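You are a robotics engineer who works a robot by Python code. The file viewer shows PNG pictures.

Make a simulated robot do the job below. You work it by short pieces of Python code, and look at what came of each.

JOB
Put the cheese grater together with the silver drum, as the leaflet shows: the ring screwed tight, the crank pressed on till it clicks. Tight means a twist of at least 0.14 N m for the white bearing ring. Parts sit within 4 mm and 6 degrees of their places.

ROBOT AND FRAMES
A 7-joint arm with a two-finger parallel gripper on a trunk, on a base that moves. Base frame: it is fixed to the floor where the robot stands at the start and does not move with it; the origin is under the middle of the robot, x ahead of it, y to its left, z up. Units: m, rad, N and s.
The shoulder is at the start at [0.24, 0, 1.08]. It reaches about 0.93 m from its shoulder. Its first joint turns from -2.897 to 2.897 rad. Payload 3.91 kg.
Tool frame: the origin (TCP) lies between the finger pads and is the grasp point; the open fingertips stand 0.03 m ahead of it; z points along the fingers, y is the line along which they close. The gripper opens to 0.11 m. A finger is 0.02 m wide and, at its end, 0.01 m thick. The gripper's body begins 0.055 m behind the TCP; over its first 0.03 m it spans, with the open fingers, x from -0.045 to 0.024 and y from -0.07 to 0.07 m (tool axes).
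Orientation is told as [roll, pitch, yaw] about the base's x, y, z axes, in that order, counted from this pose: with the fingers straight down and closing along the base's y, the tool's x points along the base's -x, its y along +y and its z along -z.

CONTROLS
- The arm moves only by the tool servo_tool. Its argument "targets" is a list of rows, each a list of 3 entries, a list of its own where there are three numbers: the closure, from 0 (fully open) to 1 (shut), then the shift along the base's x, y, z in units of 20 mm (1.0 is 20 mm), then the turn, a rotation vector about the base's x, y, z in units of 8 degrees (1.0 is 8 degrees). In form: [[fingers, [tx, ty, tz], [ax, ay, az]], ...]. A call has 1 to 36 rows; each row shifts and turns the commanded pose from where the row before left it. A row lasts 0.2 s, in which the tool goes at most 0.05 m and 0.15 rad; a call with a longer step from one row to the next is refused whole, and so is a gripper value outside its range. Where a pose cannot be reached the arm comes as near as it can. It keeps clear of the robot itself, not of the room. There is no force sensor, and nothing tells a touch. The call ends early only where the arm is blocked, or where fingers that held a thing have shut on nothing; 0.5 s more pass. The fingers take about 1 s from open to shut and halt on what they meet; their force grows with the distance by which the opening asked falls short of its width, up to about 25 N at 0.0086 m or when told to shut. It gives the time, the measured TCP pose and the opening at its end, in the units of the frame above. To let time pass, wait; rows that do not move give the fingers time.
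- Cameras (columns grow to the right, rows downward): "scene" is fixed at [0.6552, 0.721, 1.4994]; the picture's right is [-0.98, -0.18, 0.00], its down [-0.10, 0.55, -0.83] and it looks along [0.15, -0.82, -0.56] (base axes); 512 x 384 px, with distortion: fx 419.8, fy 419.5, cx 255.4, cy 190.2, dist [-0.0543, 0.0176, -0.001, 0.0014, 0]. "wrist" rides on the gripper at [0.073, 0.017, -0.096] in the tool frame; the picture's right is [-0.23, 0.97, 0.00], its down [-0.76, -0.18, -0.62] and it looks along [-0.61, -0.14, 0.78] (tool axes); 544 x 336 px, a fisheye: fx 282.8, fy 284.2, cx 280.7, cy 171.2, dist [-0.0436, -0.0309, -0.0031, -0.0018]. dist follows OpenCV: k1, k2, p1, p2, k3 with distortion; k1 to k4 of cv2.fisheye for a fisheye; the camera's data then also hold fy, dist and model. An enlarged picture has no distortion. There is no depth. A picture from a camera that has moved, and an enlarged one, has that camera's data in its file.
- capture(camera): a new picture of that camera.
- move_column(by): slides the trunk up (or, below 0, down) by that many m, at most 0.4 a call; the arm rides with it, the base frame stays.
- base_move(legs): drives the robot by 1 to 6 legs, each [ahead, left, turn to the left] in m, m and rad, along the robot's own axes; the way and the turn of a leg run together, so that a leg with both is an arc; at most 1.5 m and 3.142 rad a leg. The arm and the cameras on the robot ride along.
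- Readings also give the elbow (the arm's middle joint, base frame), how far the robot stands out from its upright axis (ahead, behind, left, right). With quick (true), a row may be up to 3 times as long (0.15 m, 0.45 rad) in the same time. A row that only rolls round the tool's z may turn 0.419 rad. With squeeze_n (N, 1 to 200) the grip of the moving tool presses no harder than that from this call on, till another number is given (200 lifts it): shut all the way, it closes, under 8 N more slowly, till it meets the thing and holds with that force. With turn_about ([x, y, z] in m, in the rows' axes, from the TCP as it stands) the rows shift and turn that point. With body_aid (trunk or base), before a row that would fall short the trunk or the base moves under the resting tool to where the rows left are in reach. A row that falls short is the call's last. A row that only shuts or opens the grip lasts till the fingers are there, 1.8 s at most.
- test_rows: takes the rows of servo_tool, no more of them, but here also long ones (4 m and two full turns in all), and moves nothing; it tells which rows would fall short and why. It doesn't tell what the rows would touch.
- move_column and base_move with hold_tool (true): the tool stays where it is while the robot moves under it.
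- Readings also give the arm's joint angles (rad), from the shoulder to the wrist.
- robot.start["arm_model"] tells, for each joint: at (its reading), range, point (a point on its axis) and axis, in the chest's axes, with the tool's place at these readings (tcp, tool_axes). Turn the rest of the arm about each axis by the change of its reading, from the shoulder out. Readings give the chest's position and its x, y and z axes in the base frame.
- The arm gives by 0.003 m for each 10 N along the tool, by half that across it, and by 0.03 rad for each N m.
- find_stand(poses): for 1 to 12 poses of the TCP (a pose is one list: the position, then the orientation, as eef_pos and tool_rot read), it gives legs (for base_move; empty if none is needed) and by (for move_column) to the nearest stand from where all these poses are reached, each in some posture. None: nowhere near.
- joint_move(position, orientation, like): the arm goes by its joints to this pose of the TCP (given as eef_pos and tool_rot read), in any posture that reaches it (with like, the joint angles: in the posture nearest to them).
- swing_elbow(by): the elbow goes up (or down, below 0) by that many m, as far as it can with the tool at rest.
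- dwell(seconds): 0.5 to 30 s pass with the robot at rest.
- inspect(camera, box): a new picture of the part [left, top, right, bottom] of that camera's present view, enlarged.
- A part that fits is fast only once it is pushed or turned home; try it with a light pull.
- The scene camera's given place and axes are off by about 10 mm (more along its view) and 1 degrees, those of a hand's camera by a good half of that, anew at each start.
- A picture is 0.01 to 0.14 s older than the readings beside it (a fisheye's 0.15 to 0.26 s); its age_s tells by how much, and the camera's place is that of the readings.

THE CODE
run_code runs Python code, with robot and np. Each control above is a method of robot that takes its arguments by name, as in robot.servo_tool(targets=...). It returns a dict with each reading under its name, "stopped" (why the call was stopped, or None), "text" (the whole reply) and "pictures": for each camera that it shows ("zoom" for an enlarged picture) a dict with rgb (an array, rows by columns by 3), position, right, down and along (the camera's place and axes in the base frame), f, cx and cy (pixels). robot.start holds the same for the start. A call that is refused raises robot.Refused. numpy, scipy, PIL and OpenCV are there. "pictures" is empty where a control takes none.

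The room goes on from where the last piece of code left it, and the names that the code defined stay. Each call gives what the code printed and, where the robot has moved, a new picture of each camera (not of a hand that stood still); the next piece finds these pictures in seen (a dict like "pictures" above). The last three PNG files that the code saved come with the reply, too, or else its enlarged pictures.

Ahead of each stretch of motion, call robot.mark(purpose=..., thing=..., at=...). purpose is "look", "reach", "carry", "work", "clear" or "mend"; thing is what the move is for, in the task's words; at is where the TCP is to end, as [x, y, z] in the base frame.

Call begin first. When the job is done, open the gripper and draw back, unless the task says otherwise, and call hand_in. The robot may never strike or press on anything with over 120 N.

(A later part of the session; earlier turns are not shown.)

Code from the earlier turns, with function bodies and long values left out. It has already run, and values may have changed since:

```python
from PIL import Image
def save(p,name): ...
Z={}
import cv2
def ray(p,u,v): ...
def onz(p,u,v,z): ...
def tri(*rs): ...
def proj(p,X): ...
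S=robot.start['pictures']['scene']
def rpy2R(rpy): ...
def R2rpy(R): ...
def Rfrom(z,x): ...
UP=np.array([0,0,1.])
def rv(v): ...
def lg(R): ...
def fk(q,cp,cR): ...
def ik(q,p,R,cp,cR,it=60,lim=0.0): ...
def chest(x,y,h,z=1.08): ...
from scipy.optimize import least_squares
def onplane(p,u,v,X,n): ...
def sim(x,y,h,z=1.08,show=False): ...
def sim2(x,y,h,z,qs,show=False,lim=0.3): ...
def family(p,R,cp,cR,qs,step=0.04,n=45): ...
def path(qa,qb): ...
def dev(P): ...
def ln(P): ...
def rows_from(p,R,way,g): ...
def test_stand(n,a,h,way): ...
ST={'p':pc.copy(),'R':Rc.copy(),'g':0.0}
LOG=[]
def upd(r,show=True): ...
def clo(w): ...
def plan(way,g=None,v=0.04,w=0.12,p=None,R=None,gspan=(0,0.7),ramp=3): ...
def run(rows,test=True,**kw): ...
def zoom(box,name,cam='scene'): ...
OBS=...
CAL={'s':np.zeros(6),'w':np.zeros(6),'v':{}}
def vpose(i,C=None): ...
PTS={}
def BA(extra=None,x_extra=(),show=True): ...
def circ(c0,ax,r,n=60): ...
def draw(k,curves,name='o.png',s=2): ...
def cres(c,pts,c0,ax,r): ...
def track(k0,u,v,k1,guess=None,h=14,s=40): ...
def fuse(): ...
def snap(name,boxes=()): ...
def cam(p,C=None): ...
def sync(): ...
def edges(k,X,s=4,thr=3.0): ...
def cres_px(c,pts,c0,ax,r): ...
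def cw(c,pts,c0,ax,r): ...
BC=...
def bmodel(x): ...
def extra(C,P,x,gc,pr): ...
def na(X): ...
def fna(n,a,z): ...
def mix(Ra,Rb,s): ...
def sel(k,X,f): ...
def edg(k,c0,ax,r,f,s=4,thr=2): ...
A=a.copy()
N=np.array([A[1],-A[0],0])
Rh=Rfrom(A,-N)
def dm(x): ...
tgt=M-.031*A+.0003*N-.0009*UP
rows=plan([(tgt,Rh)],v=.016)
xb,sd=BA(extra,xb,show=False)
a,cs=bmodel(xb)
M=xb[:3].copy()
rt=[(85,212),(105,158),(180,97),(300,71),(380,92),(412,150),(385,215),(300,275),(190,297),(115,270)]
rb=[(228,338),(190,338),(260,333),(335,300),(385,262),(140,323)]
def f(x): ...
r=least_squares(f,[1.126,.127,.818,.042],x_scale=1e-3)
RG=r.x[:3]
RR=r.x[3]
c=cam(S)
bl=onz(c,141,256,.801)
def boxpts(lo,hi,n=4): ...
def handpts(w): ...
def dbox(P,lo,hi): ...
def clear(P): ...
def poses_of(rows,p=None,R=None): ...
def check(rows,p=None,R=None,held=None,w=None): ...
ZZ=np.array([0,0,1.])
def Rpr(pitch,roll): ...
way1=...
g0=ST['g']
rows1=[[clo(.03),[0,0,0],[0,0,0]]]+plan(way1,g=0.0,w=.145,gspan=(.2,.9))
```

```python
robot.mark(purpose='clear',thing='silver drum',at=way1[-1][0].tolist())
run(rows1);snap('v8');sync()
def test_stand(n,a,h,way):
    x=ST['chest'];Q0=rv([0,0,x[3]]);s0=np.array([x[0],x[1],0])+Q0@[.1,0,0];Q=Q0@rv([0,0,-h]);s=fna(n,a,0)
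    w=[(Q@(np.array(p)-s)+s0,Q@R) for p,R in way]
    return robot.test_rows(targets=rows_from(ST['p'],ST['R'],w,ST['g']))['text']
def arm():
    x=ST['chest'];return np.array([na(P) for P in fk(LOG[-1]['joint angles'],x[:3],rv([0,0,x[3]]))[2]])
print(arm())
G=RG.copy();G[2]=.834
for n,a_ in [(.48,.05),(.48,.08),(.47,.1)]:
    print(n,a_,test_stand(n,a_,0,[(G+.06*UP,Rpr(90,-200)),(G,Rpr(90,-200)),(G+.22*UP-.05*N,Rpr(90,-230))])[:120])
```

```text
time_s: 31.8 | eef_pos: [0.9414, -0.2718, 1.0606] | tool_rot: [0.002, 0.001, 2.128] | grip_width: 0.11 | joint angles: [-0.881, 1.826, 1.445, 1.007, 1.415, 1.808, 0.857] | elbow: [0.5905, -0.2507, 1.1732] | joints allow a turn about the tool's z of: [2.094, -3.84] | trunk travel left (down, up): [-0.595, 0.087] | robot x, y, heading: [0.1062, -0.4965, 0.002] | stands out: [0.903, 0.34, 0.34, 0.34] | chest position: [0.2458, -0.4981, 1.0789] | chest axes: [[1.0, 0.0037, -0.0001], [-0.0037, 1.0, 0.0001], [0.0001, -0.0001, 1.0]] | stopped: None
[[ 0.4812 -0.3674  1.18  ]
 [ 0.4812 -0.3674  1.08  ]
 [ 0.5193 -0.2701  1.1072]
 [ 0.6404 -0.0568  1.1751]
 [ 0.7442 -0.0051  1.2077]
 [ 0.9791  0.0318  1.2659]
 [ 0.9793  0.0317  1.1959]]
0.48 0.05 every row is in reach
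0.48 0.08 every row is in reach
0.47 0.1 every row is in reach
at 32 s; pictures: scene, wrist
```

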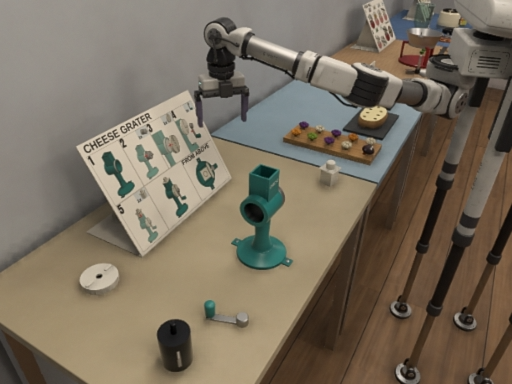

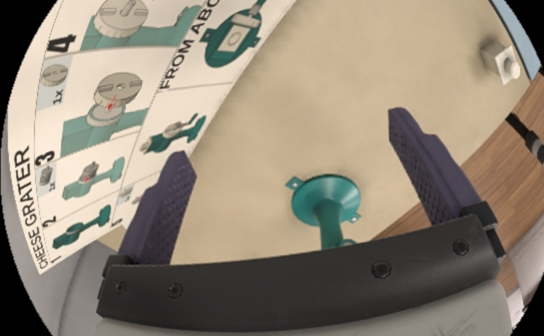

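```python
zoom([475,30,530,90],'v8push','wrist');zoom([280,165,370,250],'v8foot','wrist');zoom([30,0,180,150],'v8leaf','wrist')
robot.mark(purpose='reach',thing='white bearing ring',at=G.tolist())
def drive(n,a_,**kw):
    x=ST['chest'];Q0=rv([0,0,x[3]]);s0=np.array([x[0],x[1],0])+Q0@[.1,0,0];d=Q0.T@(fna(n,a_,0)-s0)
    r=upd(robot.base_move(legs=[[float(d[0]),float(d[1]),0.0]],**kw));ST['stand']+=1;return r
drive(.475,.075);snap('v9');sync();print(arm())
```

```text
time_s: 35.7 | eef_pos: [1.0714, 0.1531, 1.0607] | tool_rot: [0.0, -0.001, 2.13] | grip_width: 0.11 | joint angles: [-0.88, 1.826, 1.445, 1.004, 1.417, 1.808, 0.862] | elbow: [0.7195, 0.1716, 1.1737] | trunk travel left (down, up): [-0.595, 0.088] | robot x, y, heading: [0.2378, -0.0771, 0.008] | stands out: [0.904, 0.34, 0.34, 0.34] | chest position: [0.3755, -0.0768, 1.0795] | chest axes: [[1.0, 0.0068, -0.0001], [-0.0068, 1.0, 0.0002], [0.0001, -0.0002, 1.0]] | stopped: None
[[0.4755 0.0744 1.1807]
 [0.4755 0.0744 1.0807]
 [0.5132 0.1719 1.108 ]
 [0.6334 0.3856 1.1759]
 [0.7368 0.4381 1.2085]
 [0.9714 0.4767 1.2668]
 [0.9716 0.4767 1.1968]]
at 36 s; pictures: scene, wrist, v8push.png, v8foot.png, v8leaf.png
```

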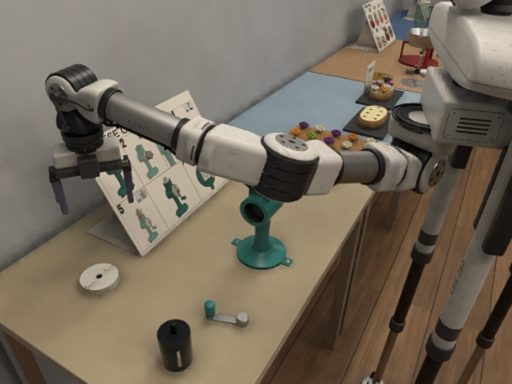

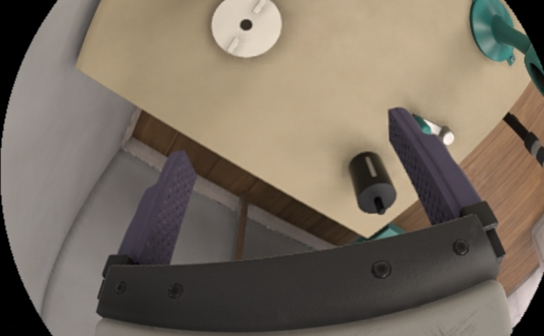

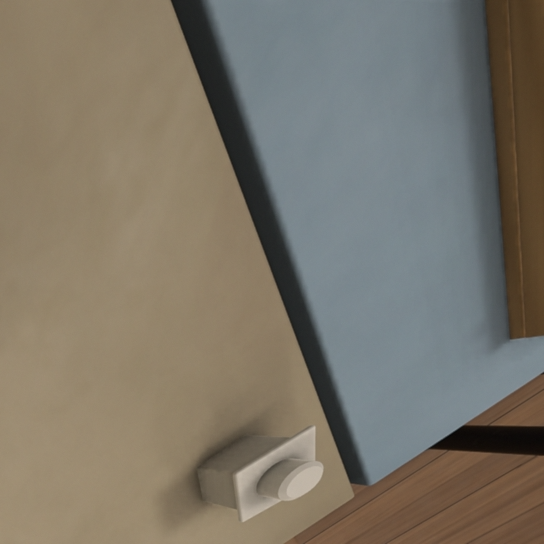

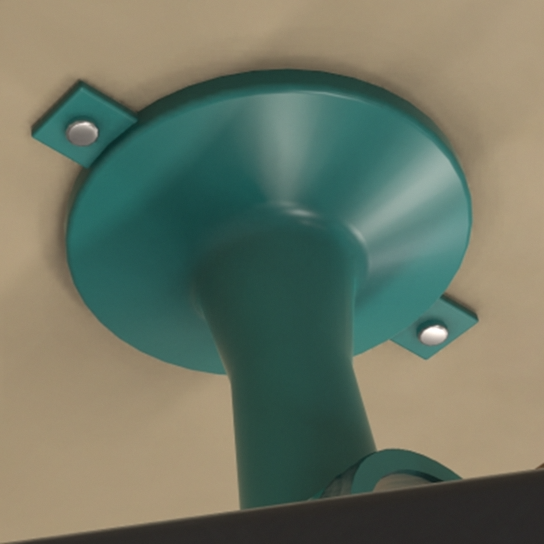

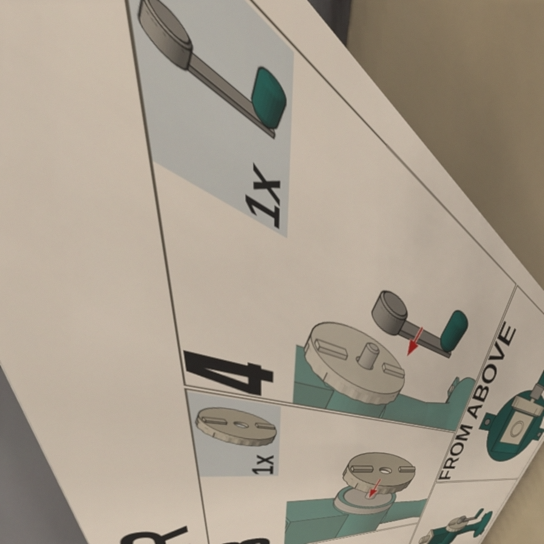

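```python
zoom([465,0,544,80],'v9foot','wrist');zoom([205,0,290,70],'v9ring','wrist');zoom([345,105,465,225],'v9crank','wrist')
```

```text
at 36 s; pictures: v9foot.png, v9ring.png, v9crank.png
```

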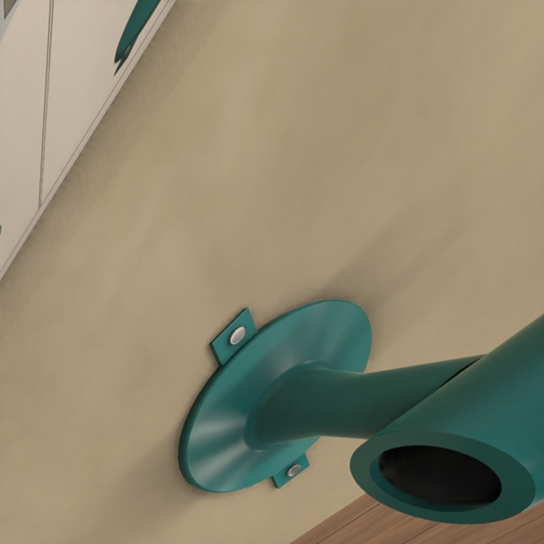

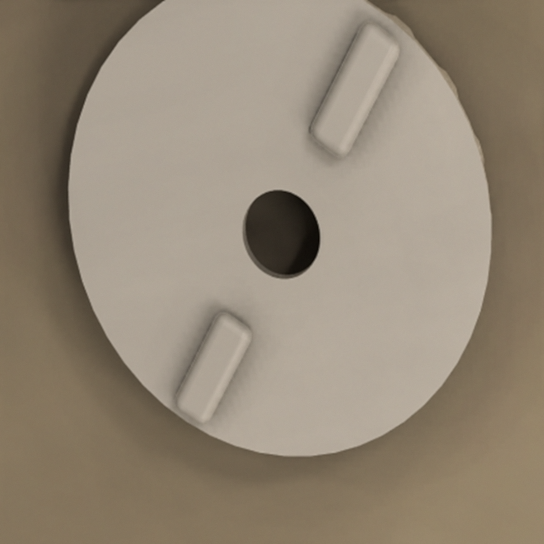

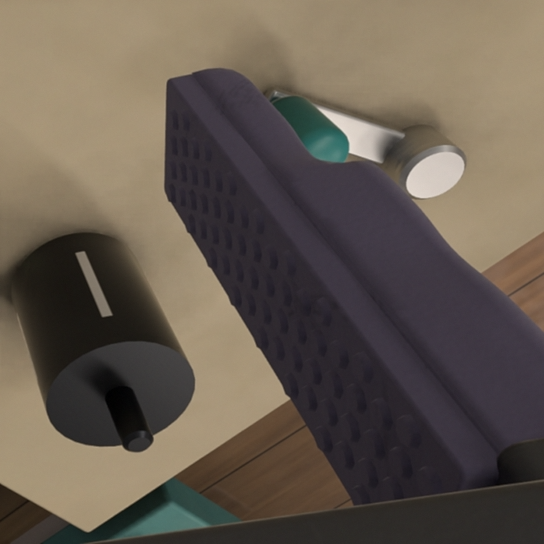

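```python
OBS['scrN']+=[('v8foot',82,132.5),('v9foot',238,336)];OBS['scrn']+=[('v8foot',434,334.5),('v9foot',294.5,470.5)]
OBS['ptop'].append(('v8push',303.5,481));OBS['tcorner'].append(('v8push',353,496))
OBS['hub'].append(('v9crank',435.5,174.5));OBS['bpin'].append(('v9crank',138.5,443.5))
OBS['ring']=[('ring',250,179),('v9ring',281.5,234.5)]
for k in [('v7drum','mi'),('v7drum','mo'),('head','fi')]:
    e=cres_px(cam(k[0]),BC[k],cs[k[1]][0],a,cs[k[1]][1]);BC[k]=BC[k][np.abs(e)<1.5]
xb,sd=BA(extra,xb,show=False);print(xb,sd);a,cs=bmodel(xb);M=xb[:3].copy();sync()
print({k:PTS[k] for k in ['ring','hub','ptop','scrN','pin','bpin']});print({k:(v*1000).round(1) for k,v in CAL['v'].items()})
RG=PTS['ring'];e=edg('v9ring',RG,UP,.0423,lambda u,v:u<350 or v>200,s=8);r=least_squares(lambda x:cres_px(cam('v9ring'),e,np.r_[x[:2],RG[2]],UP,x[2]),[*RG[:2],.042],x_scale=1e-3,loss='soft_l1');print(r.x)
rib=onz(cam('v9ring'),381,22,.82)-onz(cam('v9ring'),191,421,.82);print('rib dir',na(rib),np.degrees(np.arctan2(rib@A,rib@N)))
r2=least_squares(lambda z:cres_px(cam('ring'),rb[:3],np.r_[RG[:2],z],UP,r.x[2]),[.8],x_scale=1e-3);print('table',r2.x)
```

```text
tool s1fing [0.0033 0.0011]
v1mouth mi 53 0.42; v1mouth mo 59 0.71; head fi 45 0.23; head fo 60 0.27; v2mouth mi 55 0.3; v2mouth mo 58 0.6; v5mouth mi 20 0.74; v5mouth mo 33 0.72; v5mouth fo 23 0.19; head mo 20 0.32; v7drum mi 36 0.73; v7drum mo 30 0.41; v7drum fo 25 0.2; cost 86.1540673616915 scene [-0.0014  0.0041 -0.0129  0.0066 -0.0024 -0.0266] wrist [-0.003  -0.0033 -0.0051  0.0064 -0.0007 -0.002 ] sd [0.0005 0.0005 0.0005 0.0012 0.0009 0.0011]
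[ 0.7716 -0.0801  0.9495  1.2558  0.084   0.0306  0.036   0.0259] [0.0004 0.0005 0.0006 0.0013 0.0003 0.0001 0.0001 0.0001]
{'ring': array([1.1246, 0.1376, 0.8147]), 'hub': array([0.7814, 0.1788, 0.8191]), 'ptop': array([ 0.6405, -0.4136,  0.8738]), 'scrN': array([ 0.8528, -0.0645,  0.8062]), 'pin': array([ 1.0298, -0.5353,  0.9042]), 'bpin': array([0.8822, 0.2886, 0.9041])}
{0: array([-0. , -0.5, -0. , -0. , -0.2, -0.7]), 1: array([-0.5,  1.1,  0.7,  2.7,  1.8,  0.6]), 2: array([ 0.4, -0.4, -1.2,  0.3,  0.3,  1.4]), 3: array([-0.5,  0. , -0.2, -0.1, -0. ,  0. ]), 4: array([ 0.3, -0.3,  0.3, -0. , -0. , -0. ]), 5: array([-0.1, -0.7,  0.8, -3. , -0.7, -1.3]), 6: array([-0.,  0.,  0., -0., -0.,  0.]), 7: array([-0.2, -0.6,  0.2,  0.6, -0.2,  1.1]), 8: array([ 0.5,  2.4, -0.2,  1. , -0.6, -3.3]), 9: array([ 0.1,  0.2, -0.5,  0.3, -0.6, -0.4])}
[1.1248 0.1378 0.0422]
rib dir [ 0.0066 -0.0809  0.    ] -85.34754477858405
table [0.7984]
at 36 s; pictures: none, as the robot has not moved
```

```python
G=np.array([1.1247,.1377,.8335]);Rg=Rpr(90,-185)
rows=plan([(G+.06*UP,Rg),(G,Rg)],g=clo(.10),gspan=(.6,1),ramp=4);rows.append([1.0,[0,0,0],[0,0,0]]);check(rows,w=.11)
robot.mark(purpose='reach',thing='white bearing ring',at=G.tolist())
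run(rows);snap('v10');sync();print(ST['p']-G,lg(ST['R']@Rg.T));print(arm());zoom([170,40,400,240],'v10ring','wrist');zoom([65,235,135,305],'s10')
```

```text
13 {'table': (0.003, 12), 'barrel': (0.237, 0), 'hopper': (0.247, 0), 'pusher': (0.605, 11), 'black': (0.178, 12), 'leaf': (0.04, 12)}
time_s: 39.6 | eef_pos: [1.1241, 0.1367, 0.8334] | tool_rot: [0.002, 0.003, 2.916] | grip_width: 0.0833 | joint angles: [-0.733, 1.534, 1.635, 0.846, 1.553, 1.497, 0.119] | elbow: [0.7623, 0.1404, 1.0668] | joints allow a turn about the tool's z of: [2.793, -3.142] | trunk travel left (down, up): [-0.595, 0.088] | robot x, y, heading: [0.2379, -0.0769, 0.008] | stands out: [0.986, 0.34, 0.34, 0.34] | chest position: [0.3755, -0.0764, 1.0796] | chest axes: [[1.0, 0.0069, 0.0], [-0.0069, 1.0, 0.0], [0.0, 0.0, 1.0]] | stopped: None
[-0.0002 -0.0002 -0.0001] [-0.0025 -0.0017  0.0011]
[[0.4748 0.0745 1.1806]
 [0.4748 0.0745 1.0806]
 [0.5281 0.1683 1.0766]
 [0.683  0.3698 1.0651]
 [0.7882 0.4281 1.0573]
 [1.0271 0.4784 1.0396]
 [1.0272 0.4783 0.9696]]
at 40 s; pictures: scene, wrist, v10ring.png, s10.png
```

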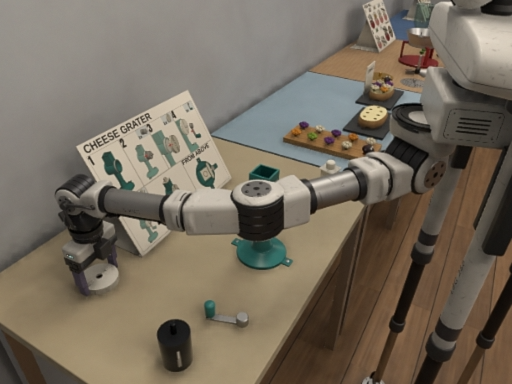

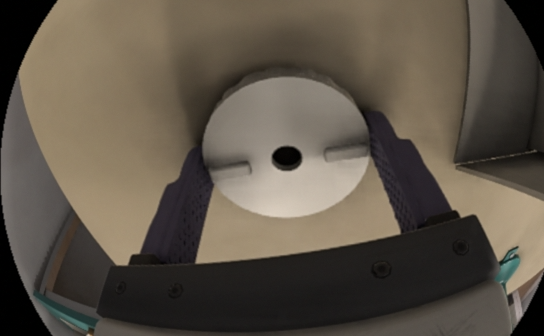

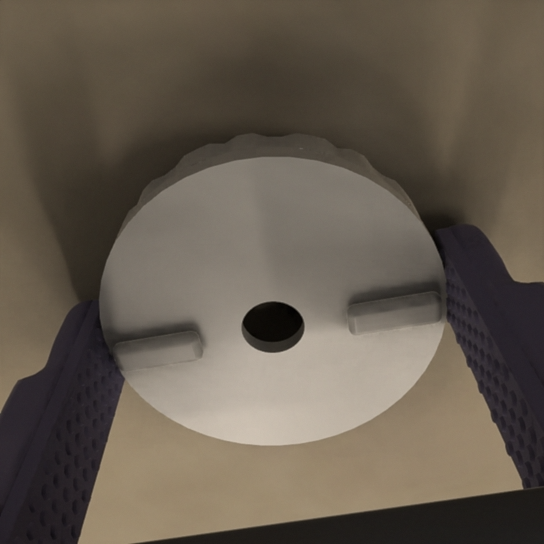

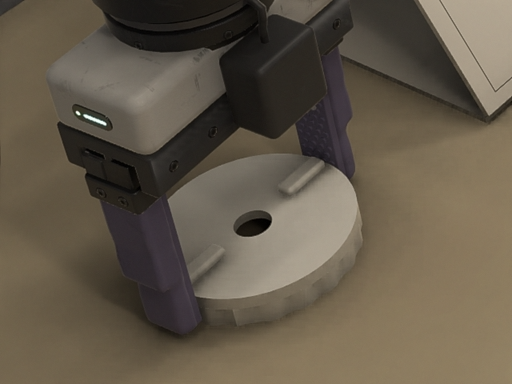

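```python
h0=tri(ray(cam('s10'),252.5,223),ray(cam('v10ring'),273.5,326.5));print(h0);h0=h0[0]
e1=edg('v10ring',h0,UP,.0422,lambda u,v:True,s=5);e2=edg('s10',h0,UP,.0422,lambda u,v:(v<190 and u>185) or (u>205 and v>250),s=4)
def f(x):
    ax=UP+[x[4],x[5],0];ax/=np.linalg.norm(ax);return np.r_[cw(cam('v10ring'),e1,x[:3],ax,x[3]),cw(cam('s10'),e2,x[:3],ax,x[3])*.3,(x[3]-.0422)/.0002]
r=least_squares(f,[*h0,.0422,0,0],x_scale=1e-3,loss='soft_l1');print(r.x,r.cost);RT=ST['R'].T@(r.x[:3]-ST['p']);print('ring top in tool',RT,ST['R'].T@-(UP+[*r.x[4:],0]))
Rtop=Rpr(0,-275)
for n,a_ in [(.42,-.30),(.40,-.25),(.36,-.28),(.36,-.24),(.33,-.22),(.3,-.2)]:
    d=fna(n-.475,a_-.075,0)
    way=[(fna(1.01,.44,1.03)+d,Rpr(90,-215)),(fna(.81,.06,.98),Rpr(45,-245)),(M-.075*A,Rtop),(M-.02*A,Rtop)]+[(M-.02*A,Rpr(0,k)) for k in(-180,-90,0,30)]+[(M-.09*A,Rpr(0,30))]
    print(n,a_,'crank dist',np.hypot(.687-n,.413-a_).round(3),test_stand(n,a_,0,way)[:140])
```

```text
(array([1.1237, 0.1377, 0.8156]), [0.00039151094417409006, 0.00039151094417428533])
[ 1.1234  0.1377  0.8158  0.0423  0.0024 -0.0016] 6.2486770618285945
ring top in tool [-0.0011 -0.      0.0177] [-0.0049 -0.0031  1.    ]
0.42 -0.3 crank dist 0.761 every row is in reach
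0.4 -0.25 crank dist 0.722 every row is in reach
0.36 -0.28 crank dist 0.766 every row is in reach
0.36 -0.24 crank dist 0.73 every row is in reach
0.33 -0.22 crank dist 0.727 every row is in reach
0.3 -0.2 crank dist 0.725 every row is in reach
at 40 s; pictures: scene, wrist
```

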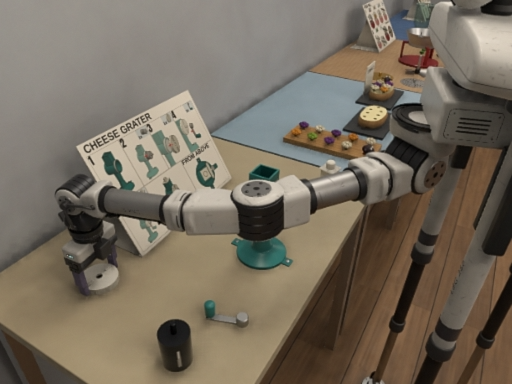

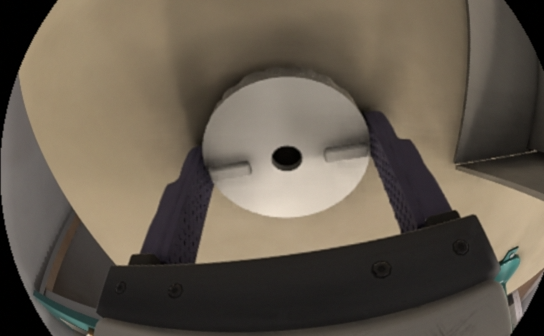

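```python
ringpts=np.vstack([circ([0,0,.018],ZZ,.0423,12),circ([0,0,.033],ZZ,.0423,12)])
robot.mark(purpose='carry',thing='white bearing ring',at=(M-.028*A).tolist())
rows=plan([(G+.05*UP,Rg),(fna(1.0,.435,1.02),Rpr(90,-212))]);check(rows,held=ringpts,w=.084)
pe_,Re_,_=poses_of(rows)[-1];check([[1,list(fna(-.105,-.335,0)/10/.02),[0,0,0]]]*10,p=pe_,R=Re_,held=ringpts,w=.084)
if run(rows):
    print(arm());drive(.37,-.26);snap('v11');sync()
    zoom([170,40,400,240],'v11ring','wrist')
    rows=plan([(fna(.81,.08,.98),Rpr(45,-243)),(M-.072*A,Rtop)],w=.13);check(rows,held=ringpts,w=.084);print(robot.test_rows(targets=rows)['text'])
```

```text
8 {'table': (0.011, 0), 'barrel': (0.24, 7), 'hopper': (0.232, 7), 'pusher': (0.595, 7), 'black': (0.178, 0), 'leaf': (0.04, 0)}
10 {'table': (0.186, 9), 'barrel': (0.074, 9), 'hopper': (0.061, 8), 'pusher': (0.27, 9), 'black': (0.207, 0), 'leaf': (0.067, 1)}
time_s: 41.6 | eef_pos: [1.0849, 0.1055, 1.0204] | tool_rot: [-0.001, 0.001, -2.898] | grip_width: 0.0833 | joint angles: [-0.841, 1.796, 1.508, 1.089, 1.398, 1.728, -0.506] | elbow: [0.7328, 0.1627, 1.1637] | joints allow a turn about the tool's z of: [3.491, -2.443] | trunk travel left (down, up): [-0.595, 0.088] | robot x, y, heading: [0.2379, -0.0769, 0.008] | stands out: [0.952, 0.34, 0.34, 0.34] | chest position: [0.3754, -0.0764, 1.0796] | chest axes: [[1.0, 0.0069, 0.0001], [-0.0069, 1.0, -0.0001], [-0.0001, 0.0001, 1.0]] | stopped: None
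[[0.4748 0.0745 1.1806]
 [0.4748 0.0745 1.0806]
 [0.5166 0.1711 1.1047]
 [0.6463 0.382  1.1631]
 [0.7571 0.4228 1.1873]
 [0.9985 0.4354 1.2259]
 [0.9986 0.4354 1.1559]]
time_s: 44.5 | eef_pos: [0.8831, -0.179, 1.02] | tool_rot: [0.001, 0.001, -2.9] | grip_width: 0.0833 | joint angles: [-0.841, 1.796, 1.508, 1.087, 1.398, 1.728, -0.504] | elbow: [0.5305, -0.1207, 1.1624] | trunk travel left (down, up): [-0.595, 0.088] | robot x, y, heading: [0.0347, -0.3617, 0.007] | stands out: [0.952, 0.34, 0.34, 0.34] | chest position: [0.1717, -0.3602, 1.0806] | chest axes: [[1.0, 0.0055, -0.0002], [-0.0055, 1.0, -0.0002], [0.0002, 0.0002, 1.0]] | stopped: None
17 {'table': (0.077, 16), 'barrel': (0.033, 9), 'hopper': (0.045, 5), 'pusher': (0.032, 16), 'black': (0.386, 1), 'leaf': (0.143, 0)}
every row is in reach
at 44 s; pictures: scene, wrist, v11ring.png
```

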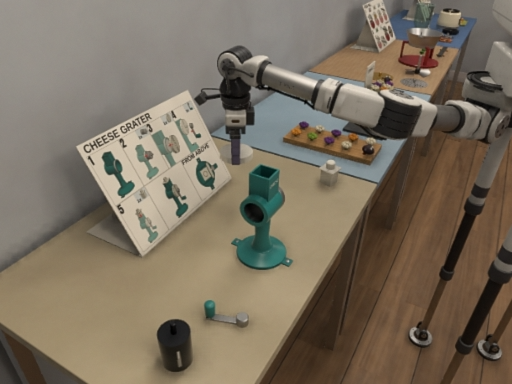

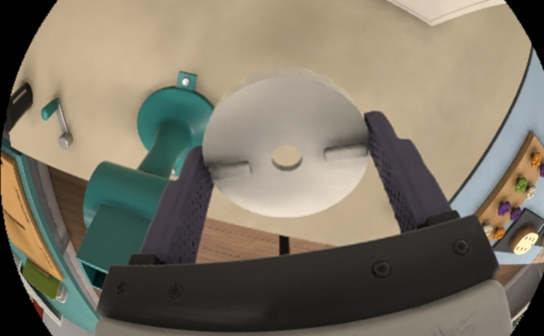

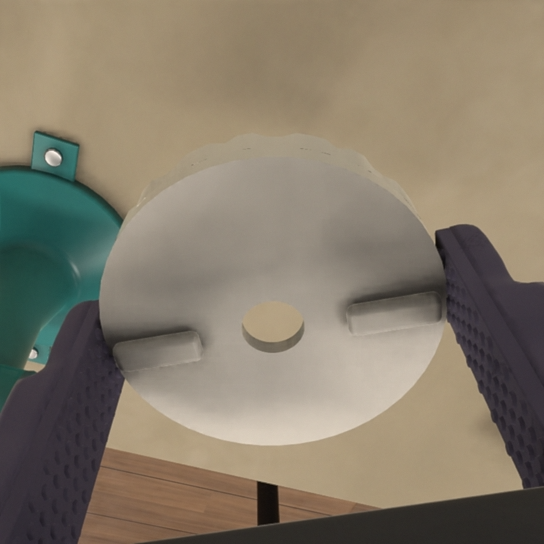

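```python
zoom([25,85,95,160],'v11crank','wrist')
tg=M-.066*A-Rtop@np.array([RT[0],RT[1],0])-.0004*UP
rows=plan([(fna(.81,.07,.98),Rpr(45,-243)),(tg-.012*A,Rpr(3,-273)),(tg,Rtop)],w=.13);check(rows,held=ringpts,w=.084)
pin=M-.025*A;rp=np.vstack([circ([0,0,.033],ZZ,.0423,40),circ([0,0,.023],ZZ,.02,12)])
print([round(float(np.linalg.norm(rp@R.T+p-pin,axis=1).min()),3) for p,R,g in poses_of(rows)])
run(rows);snap('v12');sync();print(na(ST['p']-tg),lg(ST['R']@Rtop.T));zoom([180,0,390,200],'v12','wrist');zoom([240,145,320,225],'s12')
```

```text
17 {'table': (0.078, 16), 'barrel': (0.033, 16), 'hopper': (0.048, 16), 'pusher': (0.034, 16), 'black': (0.387, 0), 'leaf': (0.143, 0)}
[0.101, 0.093, 0.081, 0.071, 0.061, 0.053, 0.046, 0.04, 0.036, 0.032, 0.032, 0.034, 0.037, 0.036, 0.035, 0.033, 0.026]
time_s: 48.3 | eef_pos: [0.7508, -0.1431, 0.9511] | tool_rot: [1.52, 1.482, -0.362] | grip_width: 0.0833 | joint angles: [-0.747, 2.037, 2.334, 2.046, 2.382, 2.009, -2.648] | elbow: [0.5293, -0.1476, 1.2211] | joints allow a turn about the tool's z of: [5.76, -0.349] | trunk travel left (down, up): [-0.595, 0.088] | robot x, y, heading: [0.0345, -0.362, 0.007] | stands out: [0.779, 0.34, 0.34, 0.34] | chest position: [0.1713, -0.3607, 1.0804] | chest axes: [[1.0, 0.0054, 0.0], [-0.0054, 1.0, 0.0], [0.0, 0.0, 1.0]] | stopped: None
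[-0.0005 -0.0012  0.0001] [-0.0049  0.0011  0.0026]
at 48 s; pictures: scene, wrist, v11crank.png, v12.png, s12.png
```

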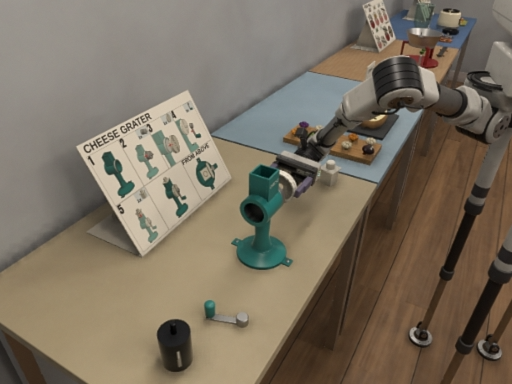

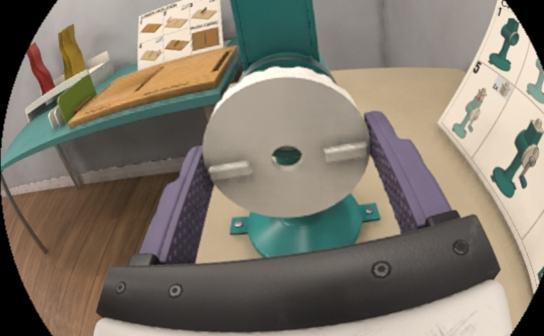

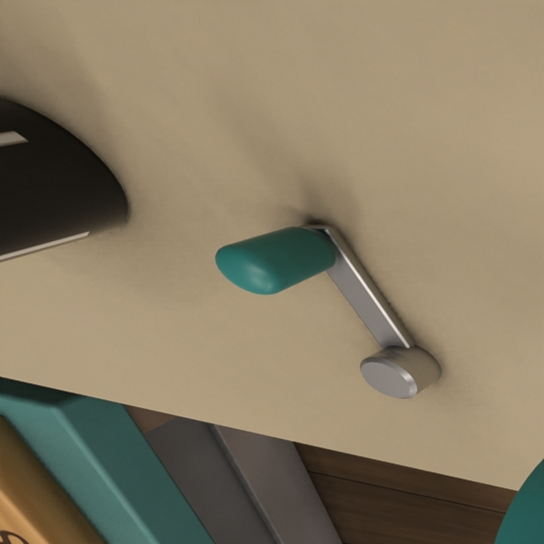

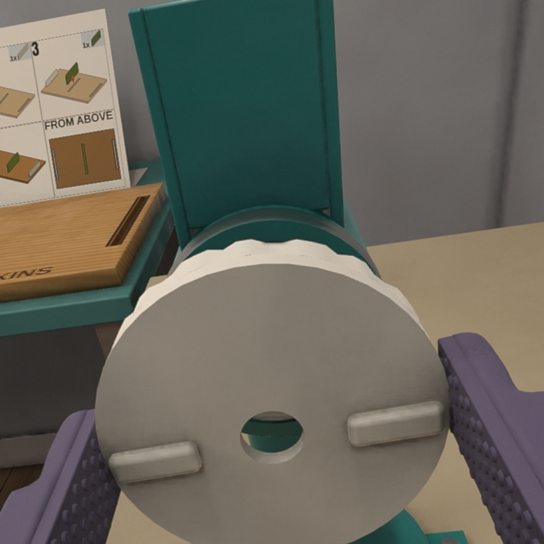

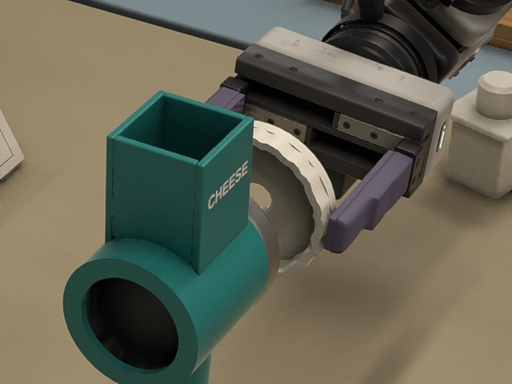

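```python
zoom([170,40,400,240],'v12ring','wrist');zoom([220,190,390,260],'v12foot','wrist');zoom([268,160,312,204],'s12r')
def fitring(k,c0,ax0,s=9,extra_=None,hs=7):
    c=cam(k);p,R=vpose(c['view']);x=np.r_[c0,ax0[0],ax0[1]]
    for it in range(3):
        ax=R@np.r_[x[3:],1];ax/=np.linalg.norm(ax);C=p+R@x[:3];e1=edges(k,circ(C,ax,.0423,90),s if it==0 else 4)
        def f(x):
            ax=R@np.r_[x[3:],1];ax/=np.linalg.norm(ax);return cres_px(c,e1,p+R@x[:3],ax,.0423)
        r=least_squares(f,x,x_scale=1e-3,loss='cauchy',f_scale=1 if it==0 else .5);x=r.x
    print(k,x,np.median(np.abs(r.fun)),len(e1));ax=R@np.r_[x[3:],1];return x,p+R@x[:3],ax/np.linalg.norm(ax)
fitring('v10ring',RT,[0,0]);fitring('v11ring',RT,[0,0]);x,C,ax=fitring('v12ring',RT,[-.05,0]);print(na(C-M),na(ax))
draw('v12ring',[circ(C,ax,.0423),circ(C,ax,.00775),circ(M,A,.036),np.array([PTS['scrN'],PTS['scrn']])]);draw('s12r',[circ(C,ax,.0423),circ(C+.005*ax,ax,.00775),circ(M,A,.036),circ(C+.015*ax,ax,.0423)],'o2.png')
```

```text
v10ring [-0.0011 -0.      0.0176 -0.0023 -0.0028] 0.010456358799375039 87
v11ring [-0.0011 -0.0001  0.0176 -0.0025 -0.0027] 0.0509207413569962 80
v12ring [-0.0013 -0.0001  0.0178 -0.0039 -0.0033] 0.03023612737736553 87
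[-0.0006 -0.0495 -0.0005] [-0.0056  0.9999 -0.0091]
at 48 s; pictures: s12r.png, o.png, o2.png
```

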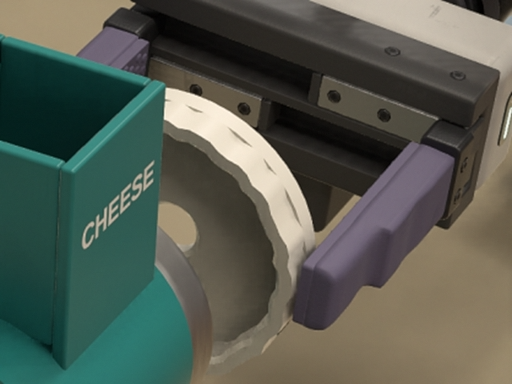

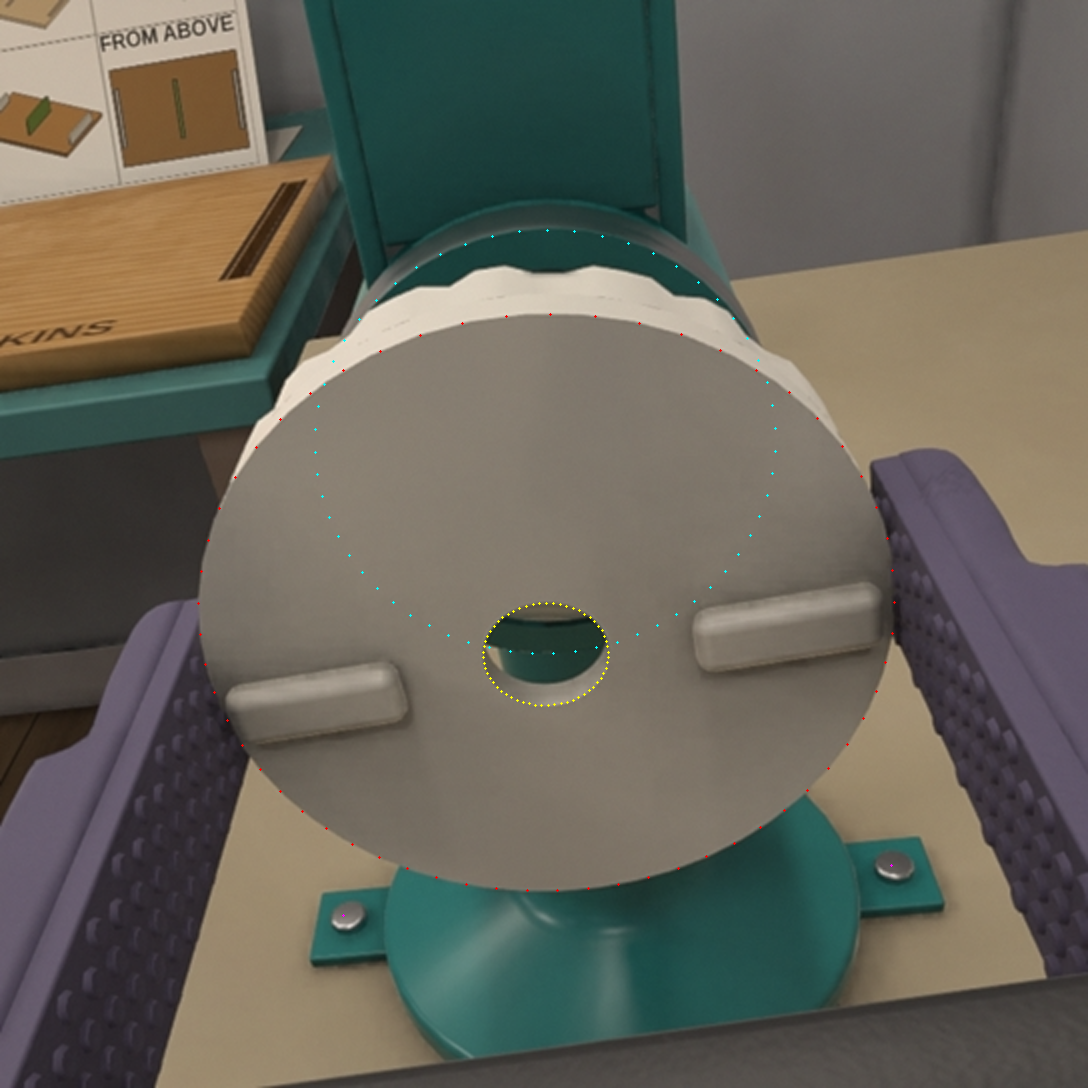

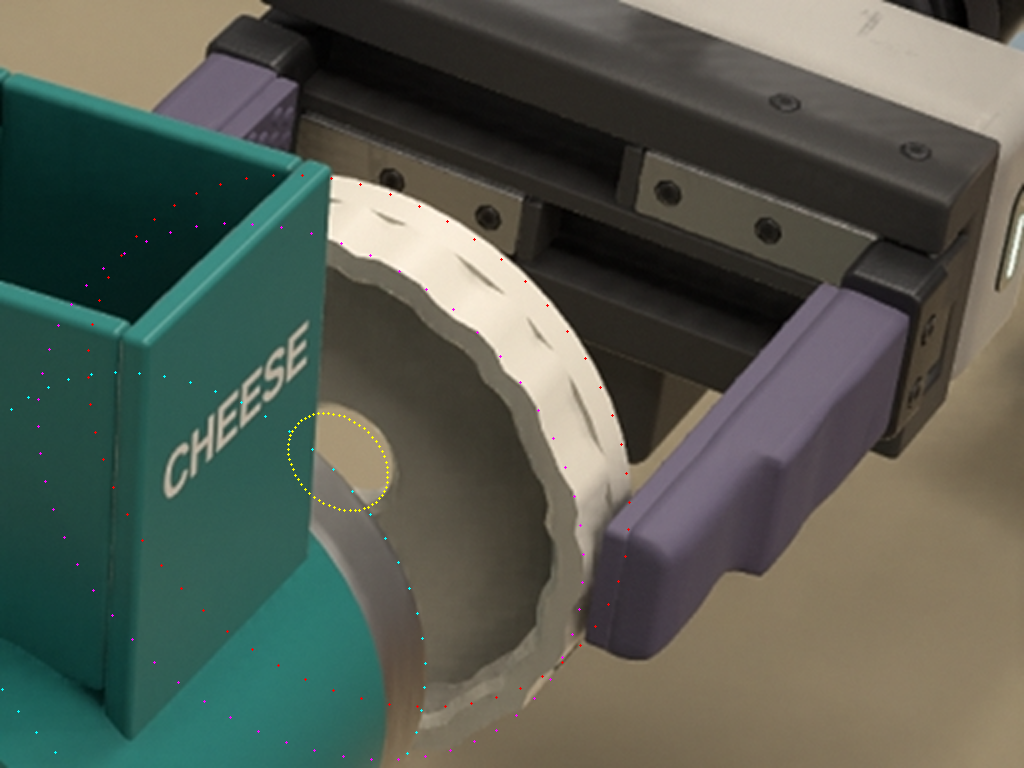

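```python
RT=np.array([-.0012,-.0001,.0177])
def ringpose(d,roll):R=Rpr(0,roll);return (M+d*A-R@RT,R)
tg,Rt=ringpose(-.008,-275)
rows=plan([ringpose(-.036,-275),(tg,Rt)],v=.009);print(len(rows));run(rows)
def look(n,tg,Rt):
    snap(n);sync();print('tcp err',na(ST['p']-tg),'rot err',na(lg(ST['R']@Rt.T)));zoom([170,40,400,240],n+'ring','wrist');zoom([255,165,305,215],'s'+n)
    x,C,ax=fitring(n+'ring',RT,[0,0]);print('ring top',na(C-M),na(ax));return x,C,ax
look('v13',tg,Rt)
```

```text
7
time_s: 49.8 | eef_pos: [0.7642, -0.1051, 0.9505] | tool_rot: [1.595, 1.484, -0.292] | grip_width: 0.0834 | joint angles: [-0.824, 2.016, 2.328, 1.991, 2.487, 1.944, -2.58] | elbow: [0.5194, -0.1291, 1.2113] | joints allow a turn about the tool's z of: [5.76, -0.524] | trunk travel left (down, up): [-0.595, 0.088] | robot x, y, heading: [0.0346, -0.3621, 0.007] | stands out: [0.792, 0.34, 0.34, 0.34] | chest position: [0.1721, -0.3613, 1.0811] | chest axes: [[1.0, 0.0052, -0.0001], [-0.0052, 1.0, 0.0002], [0.0001, -0.0002, 1.0]] | stopped: None
tcp err [-0.     -0.0008 -0.0003] rot err [ 0.0026 -0.001  -0.0028]
v13ring [-0.0013 -0.      0.0177 -0.0027 -0.0034] 0.06417501336817245 83
ring top [ 0.0001 -0.0088 -0.0003] [-0.0004  1.     -0.0003]
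at 50 s; pictures: scene, wrist, v13ring.png, sv13.png
```

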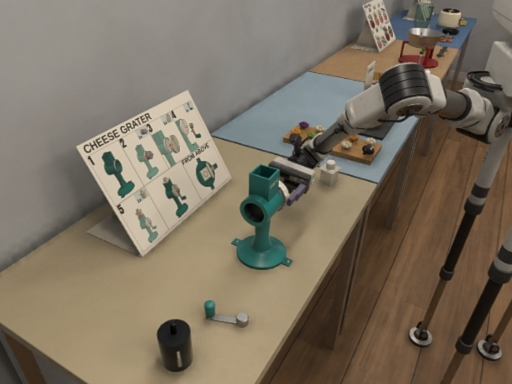

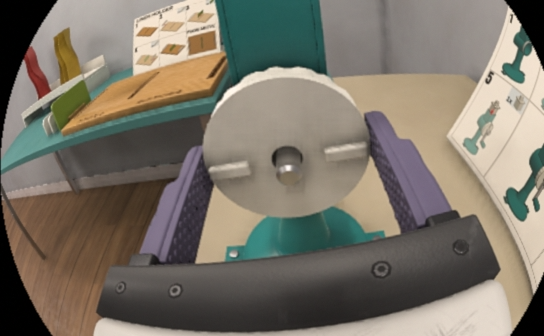

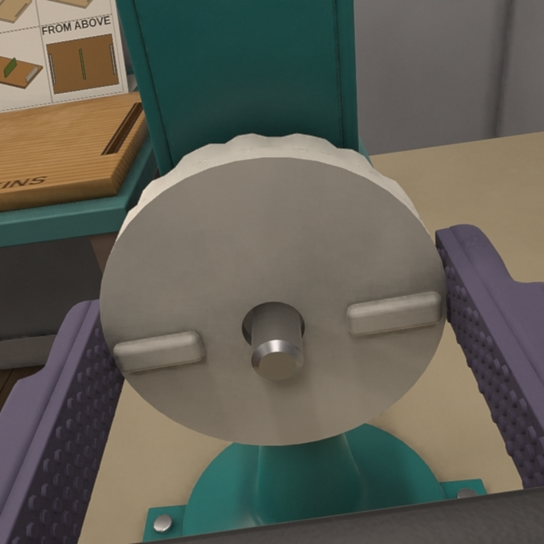

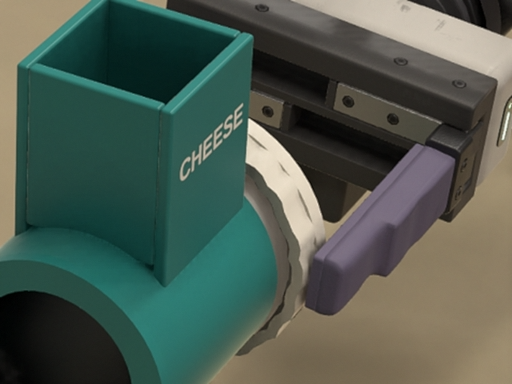

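```python
def pinpos(k):
    c=cam(k);return c
robot.mark(purpose='work',thing='white bearing ring',at=ringpose(-.005,0)[0].tolist())
pts=[ringpose(-.0072,-275),ringpose(-.0065,-273)]+[ringpose(-.0065-.001*i/15,-273+8.2*i) for i in range(1,16)]
rows=rows_from(ST['p'],ST['R'],pts,1.0);check(rows,w=.084);run(rows,squeeze_n=6)
x,C,ax=look('v14',*pts[-1])
print(track('v13ring',277,363,'v14ring'),track('v13ring',352,318,'v14ring'),track('v13ring',198,345,'v14ring'))
```

```text
17 {'table': (0.054, 16), 'barrel': (0.006, 16), 'hopper': (0.01, 13), 'pusher': (0.055, 16), 'black': (0.351, 12), 'leaf': (0.164, 13)}
time_s: 53.6 | eef_pos: [0.7662, -0.1038, 0.95] | tool_rot: [-1.569, -0.53, 2.821] | grip_width: 0.0837 | joint angles: [-0.787, 2.049, 2.381, 1.984, 2.445, 1.902, -0.429] | elbow: [0.5224, -0.1402, 1.2217] | joints allow a turn about the tool's z of: [3.491, -2.618] | trunk travel left (down, up): [-0.595, 0.088] | robot x, y, heading: [0.0346, -0.362, 0.007] | stands out: [0.777, 0.34, 0.34, 0.34] | chest position: [0.1723, -0.3612, 1.0812] | chest axes: [[1.0, 0.0054, -0.0003], [-0.0054, 1.0, 0.0002], [0.0003, -0.0002, 1.0]] | stopped: None
tcp err [0.0008 0.001  0.0003] rot err [-0.0014  0.0069 -0.0058]
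v14ring [-0.0013 -0.      0.0161 -0.0022 -0.0033] 0.22260277667266762 83
ring top [ 0.0007 -0.0081  0.0002] [0.0056 1.     0.0026]
(np.float64(278.36551305651665), np.float64(371.25342002511024), np.float32(0.65803844)) (np.float64(359.2781136035919), np.float64(282.64322274923325), np.float32(0.6453078)) (np.float64(174.77531869709492), np.float64(314.61738109588623), np.float32(0.38907748))
at 54 s; pictures: scene, wrist, v14ring.png, sv14.png
```

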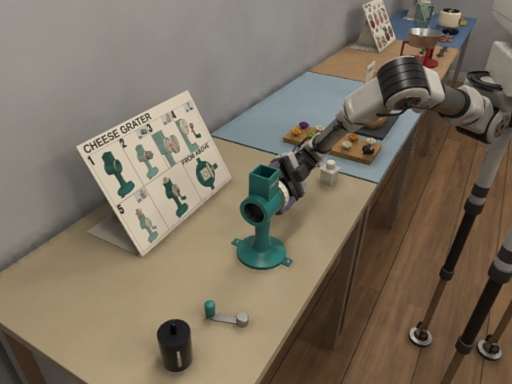

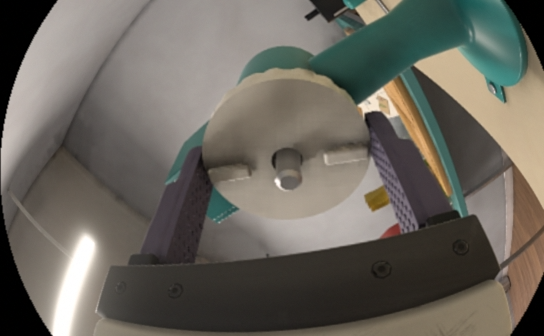

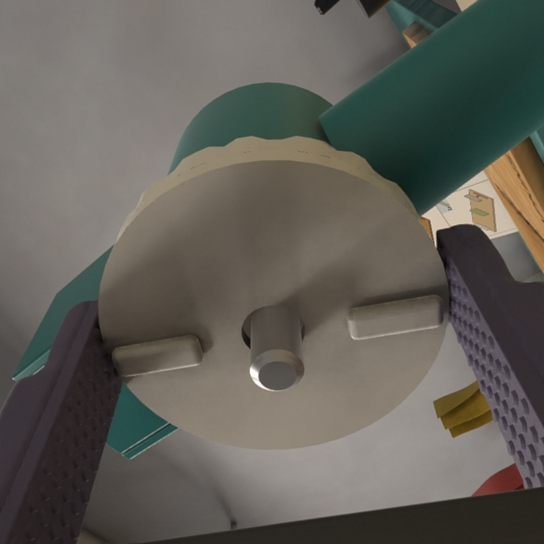

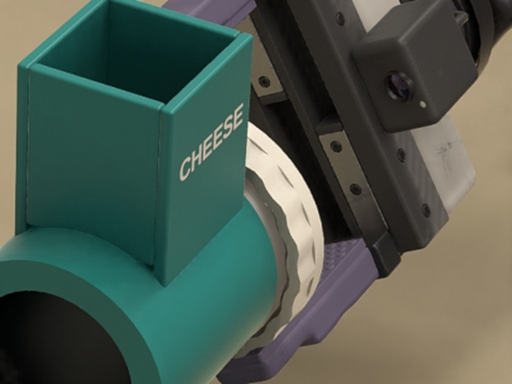

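```python
def ringd(k,d0=-.008,f=lambda u,v:u>255 and v<225):
    e=edges(k,circ(M+d0*A,A,.0423,240),5);e=np.array([p for p in e if f(*p)])
    r=least_squares(lambda d:cres_px(cam(k),e,M+d[0]*A,A,.0423),[d0],x_scale=1e-3,loss='cauchy');return round(r.x[0]*1000,2),len(e),np.median(np.abs(r.fun)).round(2)
print(ringd('sv13'),ringd('sv14'))
def side(ks,box,name='o.png',s=3):
    Image.fromarray(np.hstack([cv2.resize(np.asarray(Z[k]['rgb']).astype('uint8')[box[1]:box[3],box[0]:box[2]],None,fx=s,fy=s,interpolation=cv2.INTER_CUBIC) for k in ks])).save(name)
side(['sv13','sv14'],[220,100,360,370])
```

```text
(np.float64(-9.13), 35, np.float64(0.09)) (np.float64(-7.75), 34, np.float64(0.05))
at 54 s; pictures: o.png
```

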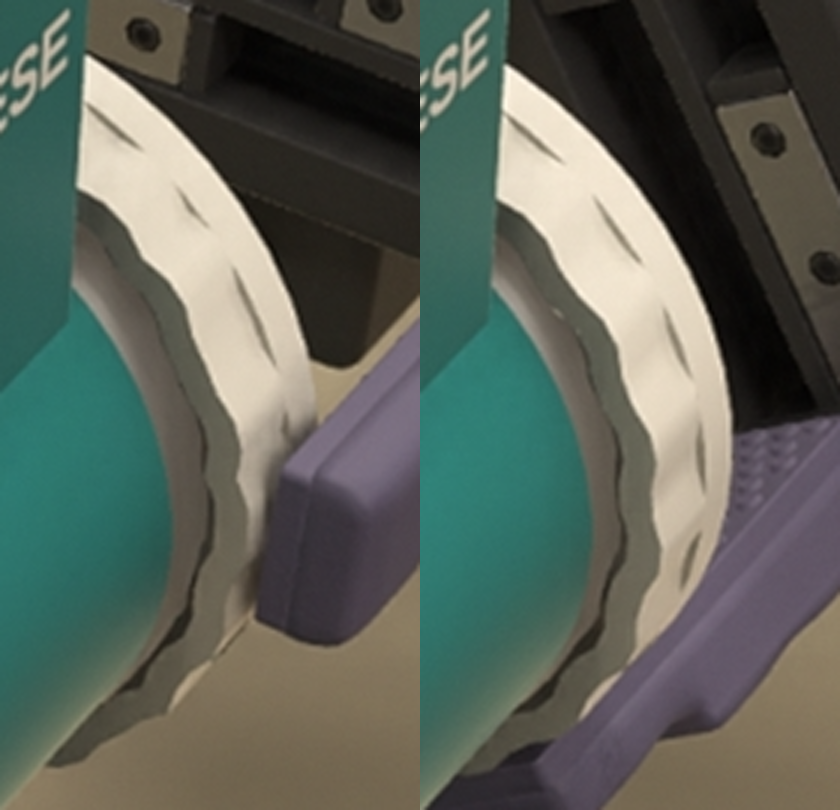

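```python
RT=np.array([-.0013,0,.0161])
def turnrows(r0,r1,d0,d1,g=1.0,step=8.3):
    n=int(np.ceil(abs(r1-r0)/step));pts=[ringpose(d0+(d1-d0)*i/n,r0+(r1-r0)*i/n) for i in range(1,n+1)];return rows_from(ST['p'],ST['R'],pts,g),pts
rows,pts=turnrows(-150,40,-.008,-.0061);check(rows,w=.084);run(rows)
x,C,ax=look('v15',*pts[-1]);print(ringd('sv15',-.006))
```

```text
23 {'table': (0.029, 4), 'barrel': (0.006, 0), 'hopper': (0.007, 19), 'pusher': (0.056, 2), 'black': (0.348, 19), 'leaf': (0.173, 0)}
time_s: 58.5 | eef_pos: [0.7628, -0.1008, 0.951] | tool_rot: [1.567, 0.691, -0.319] | grip_width: 0.0832 | joint angles: [-0.735, 2.101, 2.452, 1.991, 2.384, 1.852, 2.819] | elbow: [0.5256, -0.1594, 1.238] | joints allow a turn about the tool's z of: [0.175, -5.934] | trunk travel left (down, up): [-0.595, 0.088] | robot x, y, heading: [0.0346, -0.362, 0.007] | stands out: [0.781, 0.34, 0.34, 0.34] | chest position: [0.1721, -0.3611, 1.0806] | chest axes: [[1.0, 0.0054, -0.0001], [-0.0054, 1.0, 0.0], [0.0001, 0.0, 1.0]] | stopped: None
tcp err [-0.0005 -0.0007 -0.0002] rot err [-0.0032 -0.0074 -0.0045]
v15ring [-0.0016 -0.0001  0.0163  0.0062 -0.0008] 0.02530934743888707 88
ring top [-0.0002 -0.0066 -0.0005] [-0.0008  1.      0.0002]
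(np.float64(-6.14), 33, np.float64(0.13))
at 59 s; pictures: scene, wrist, v15ring.png, sv15.png
```

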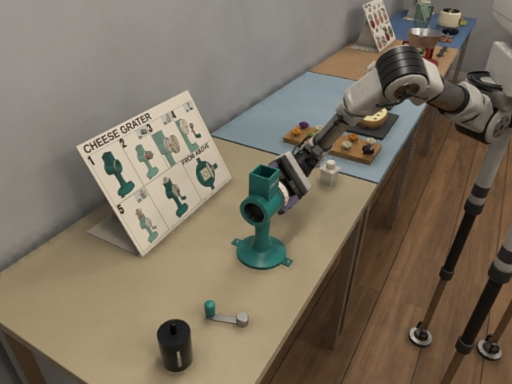

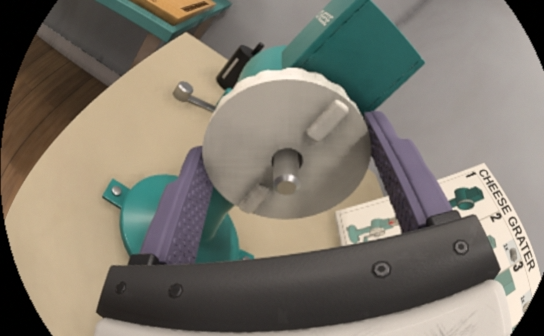

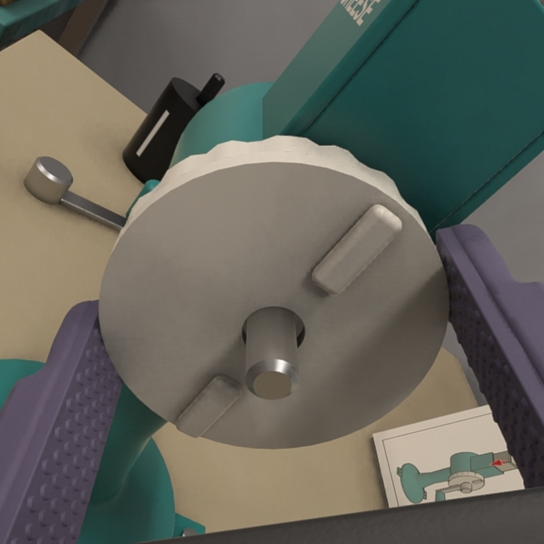

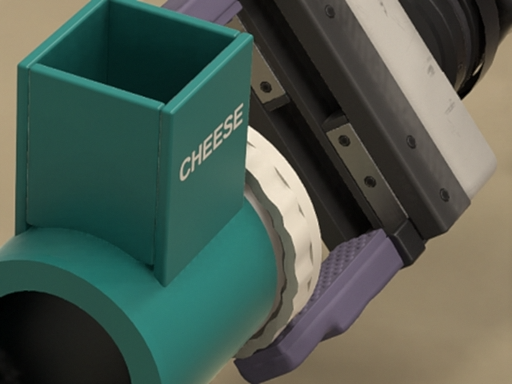

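```python
zoom([85,160,165,240],'v15foot','wrist');zoom([425,155,525,235],'v15leaf','wrist')
rows=[[1.0,[0,0,0],[0,0,0]]]*2+[[1.0,[0,0,0],[float(v) for v in A*2.2/8]]]*3
Rb=ST['R'].copy();run(rows,squeeze_n=13);x,C,ax=look('v16',ST['p'],rv(A*np.radians(6.6))@Rb);print(ringd('sv16',-.006))
zoom([85,160,165,240],'v16foot','wrist');zoom([425,155,525,235],'v16leaf','wrist')
side(['sv15','sv16'],[220,100,360,370]);side(['v15ring','v16ring'],[0,0,544,544],'o2.png',1)
```

```text
time_s: 60.0 | eef_pos: [0.7615, -0.0999, 0.9524] | tool_rot: [1.582, 0.802, -0.304] | grip_width: 0.0832 | joint angles: [-0.712, 2.115, 2.48, 1.99, 2.361, 1.848, 2.911] | elbow: [0.5287, -0.1657, 1.2457] | joints allow a turn about the tool's z of: [0.0, -6.109] | trunk travel left (down, up): [-0.595, 0.088] | robot x, y, heading: [0.0345, -0.362, 0.007] | stands out: [0.782, 0.34, 0.34, 0.34] | chest position: [0.1716, -0.3612, 1.0807] | chest axes: [[1.0, 0.0054, 0.0005], [-0.0054, 1.0, 0.0001], [-0.0005, -0.0001, 1.0]] | stopped: None
tcp err [ 0.0002 -0.0009 -0.0007] rot err [ 0.0103 -0.0046  0.0074]
v16ring [-0.0013  0.0005  0.0152 -0.0688 -0.0006] 0.7802867712810609 75
ring top [-0.002  -0.0077  0.0016] [ 0.044   0.9981 -0.043 ]
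(np.float64(-6.16), 32, np.float64(0.12))
at 60 s; pictures: scene, wrist, v16leaf.png, o.png, o2.png
```

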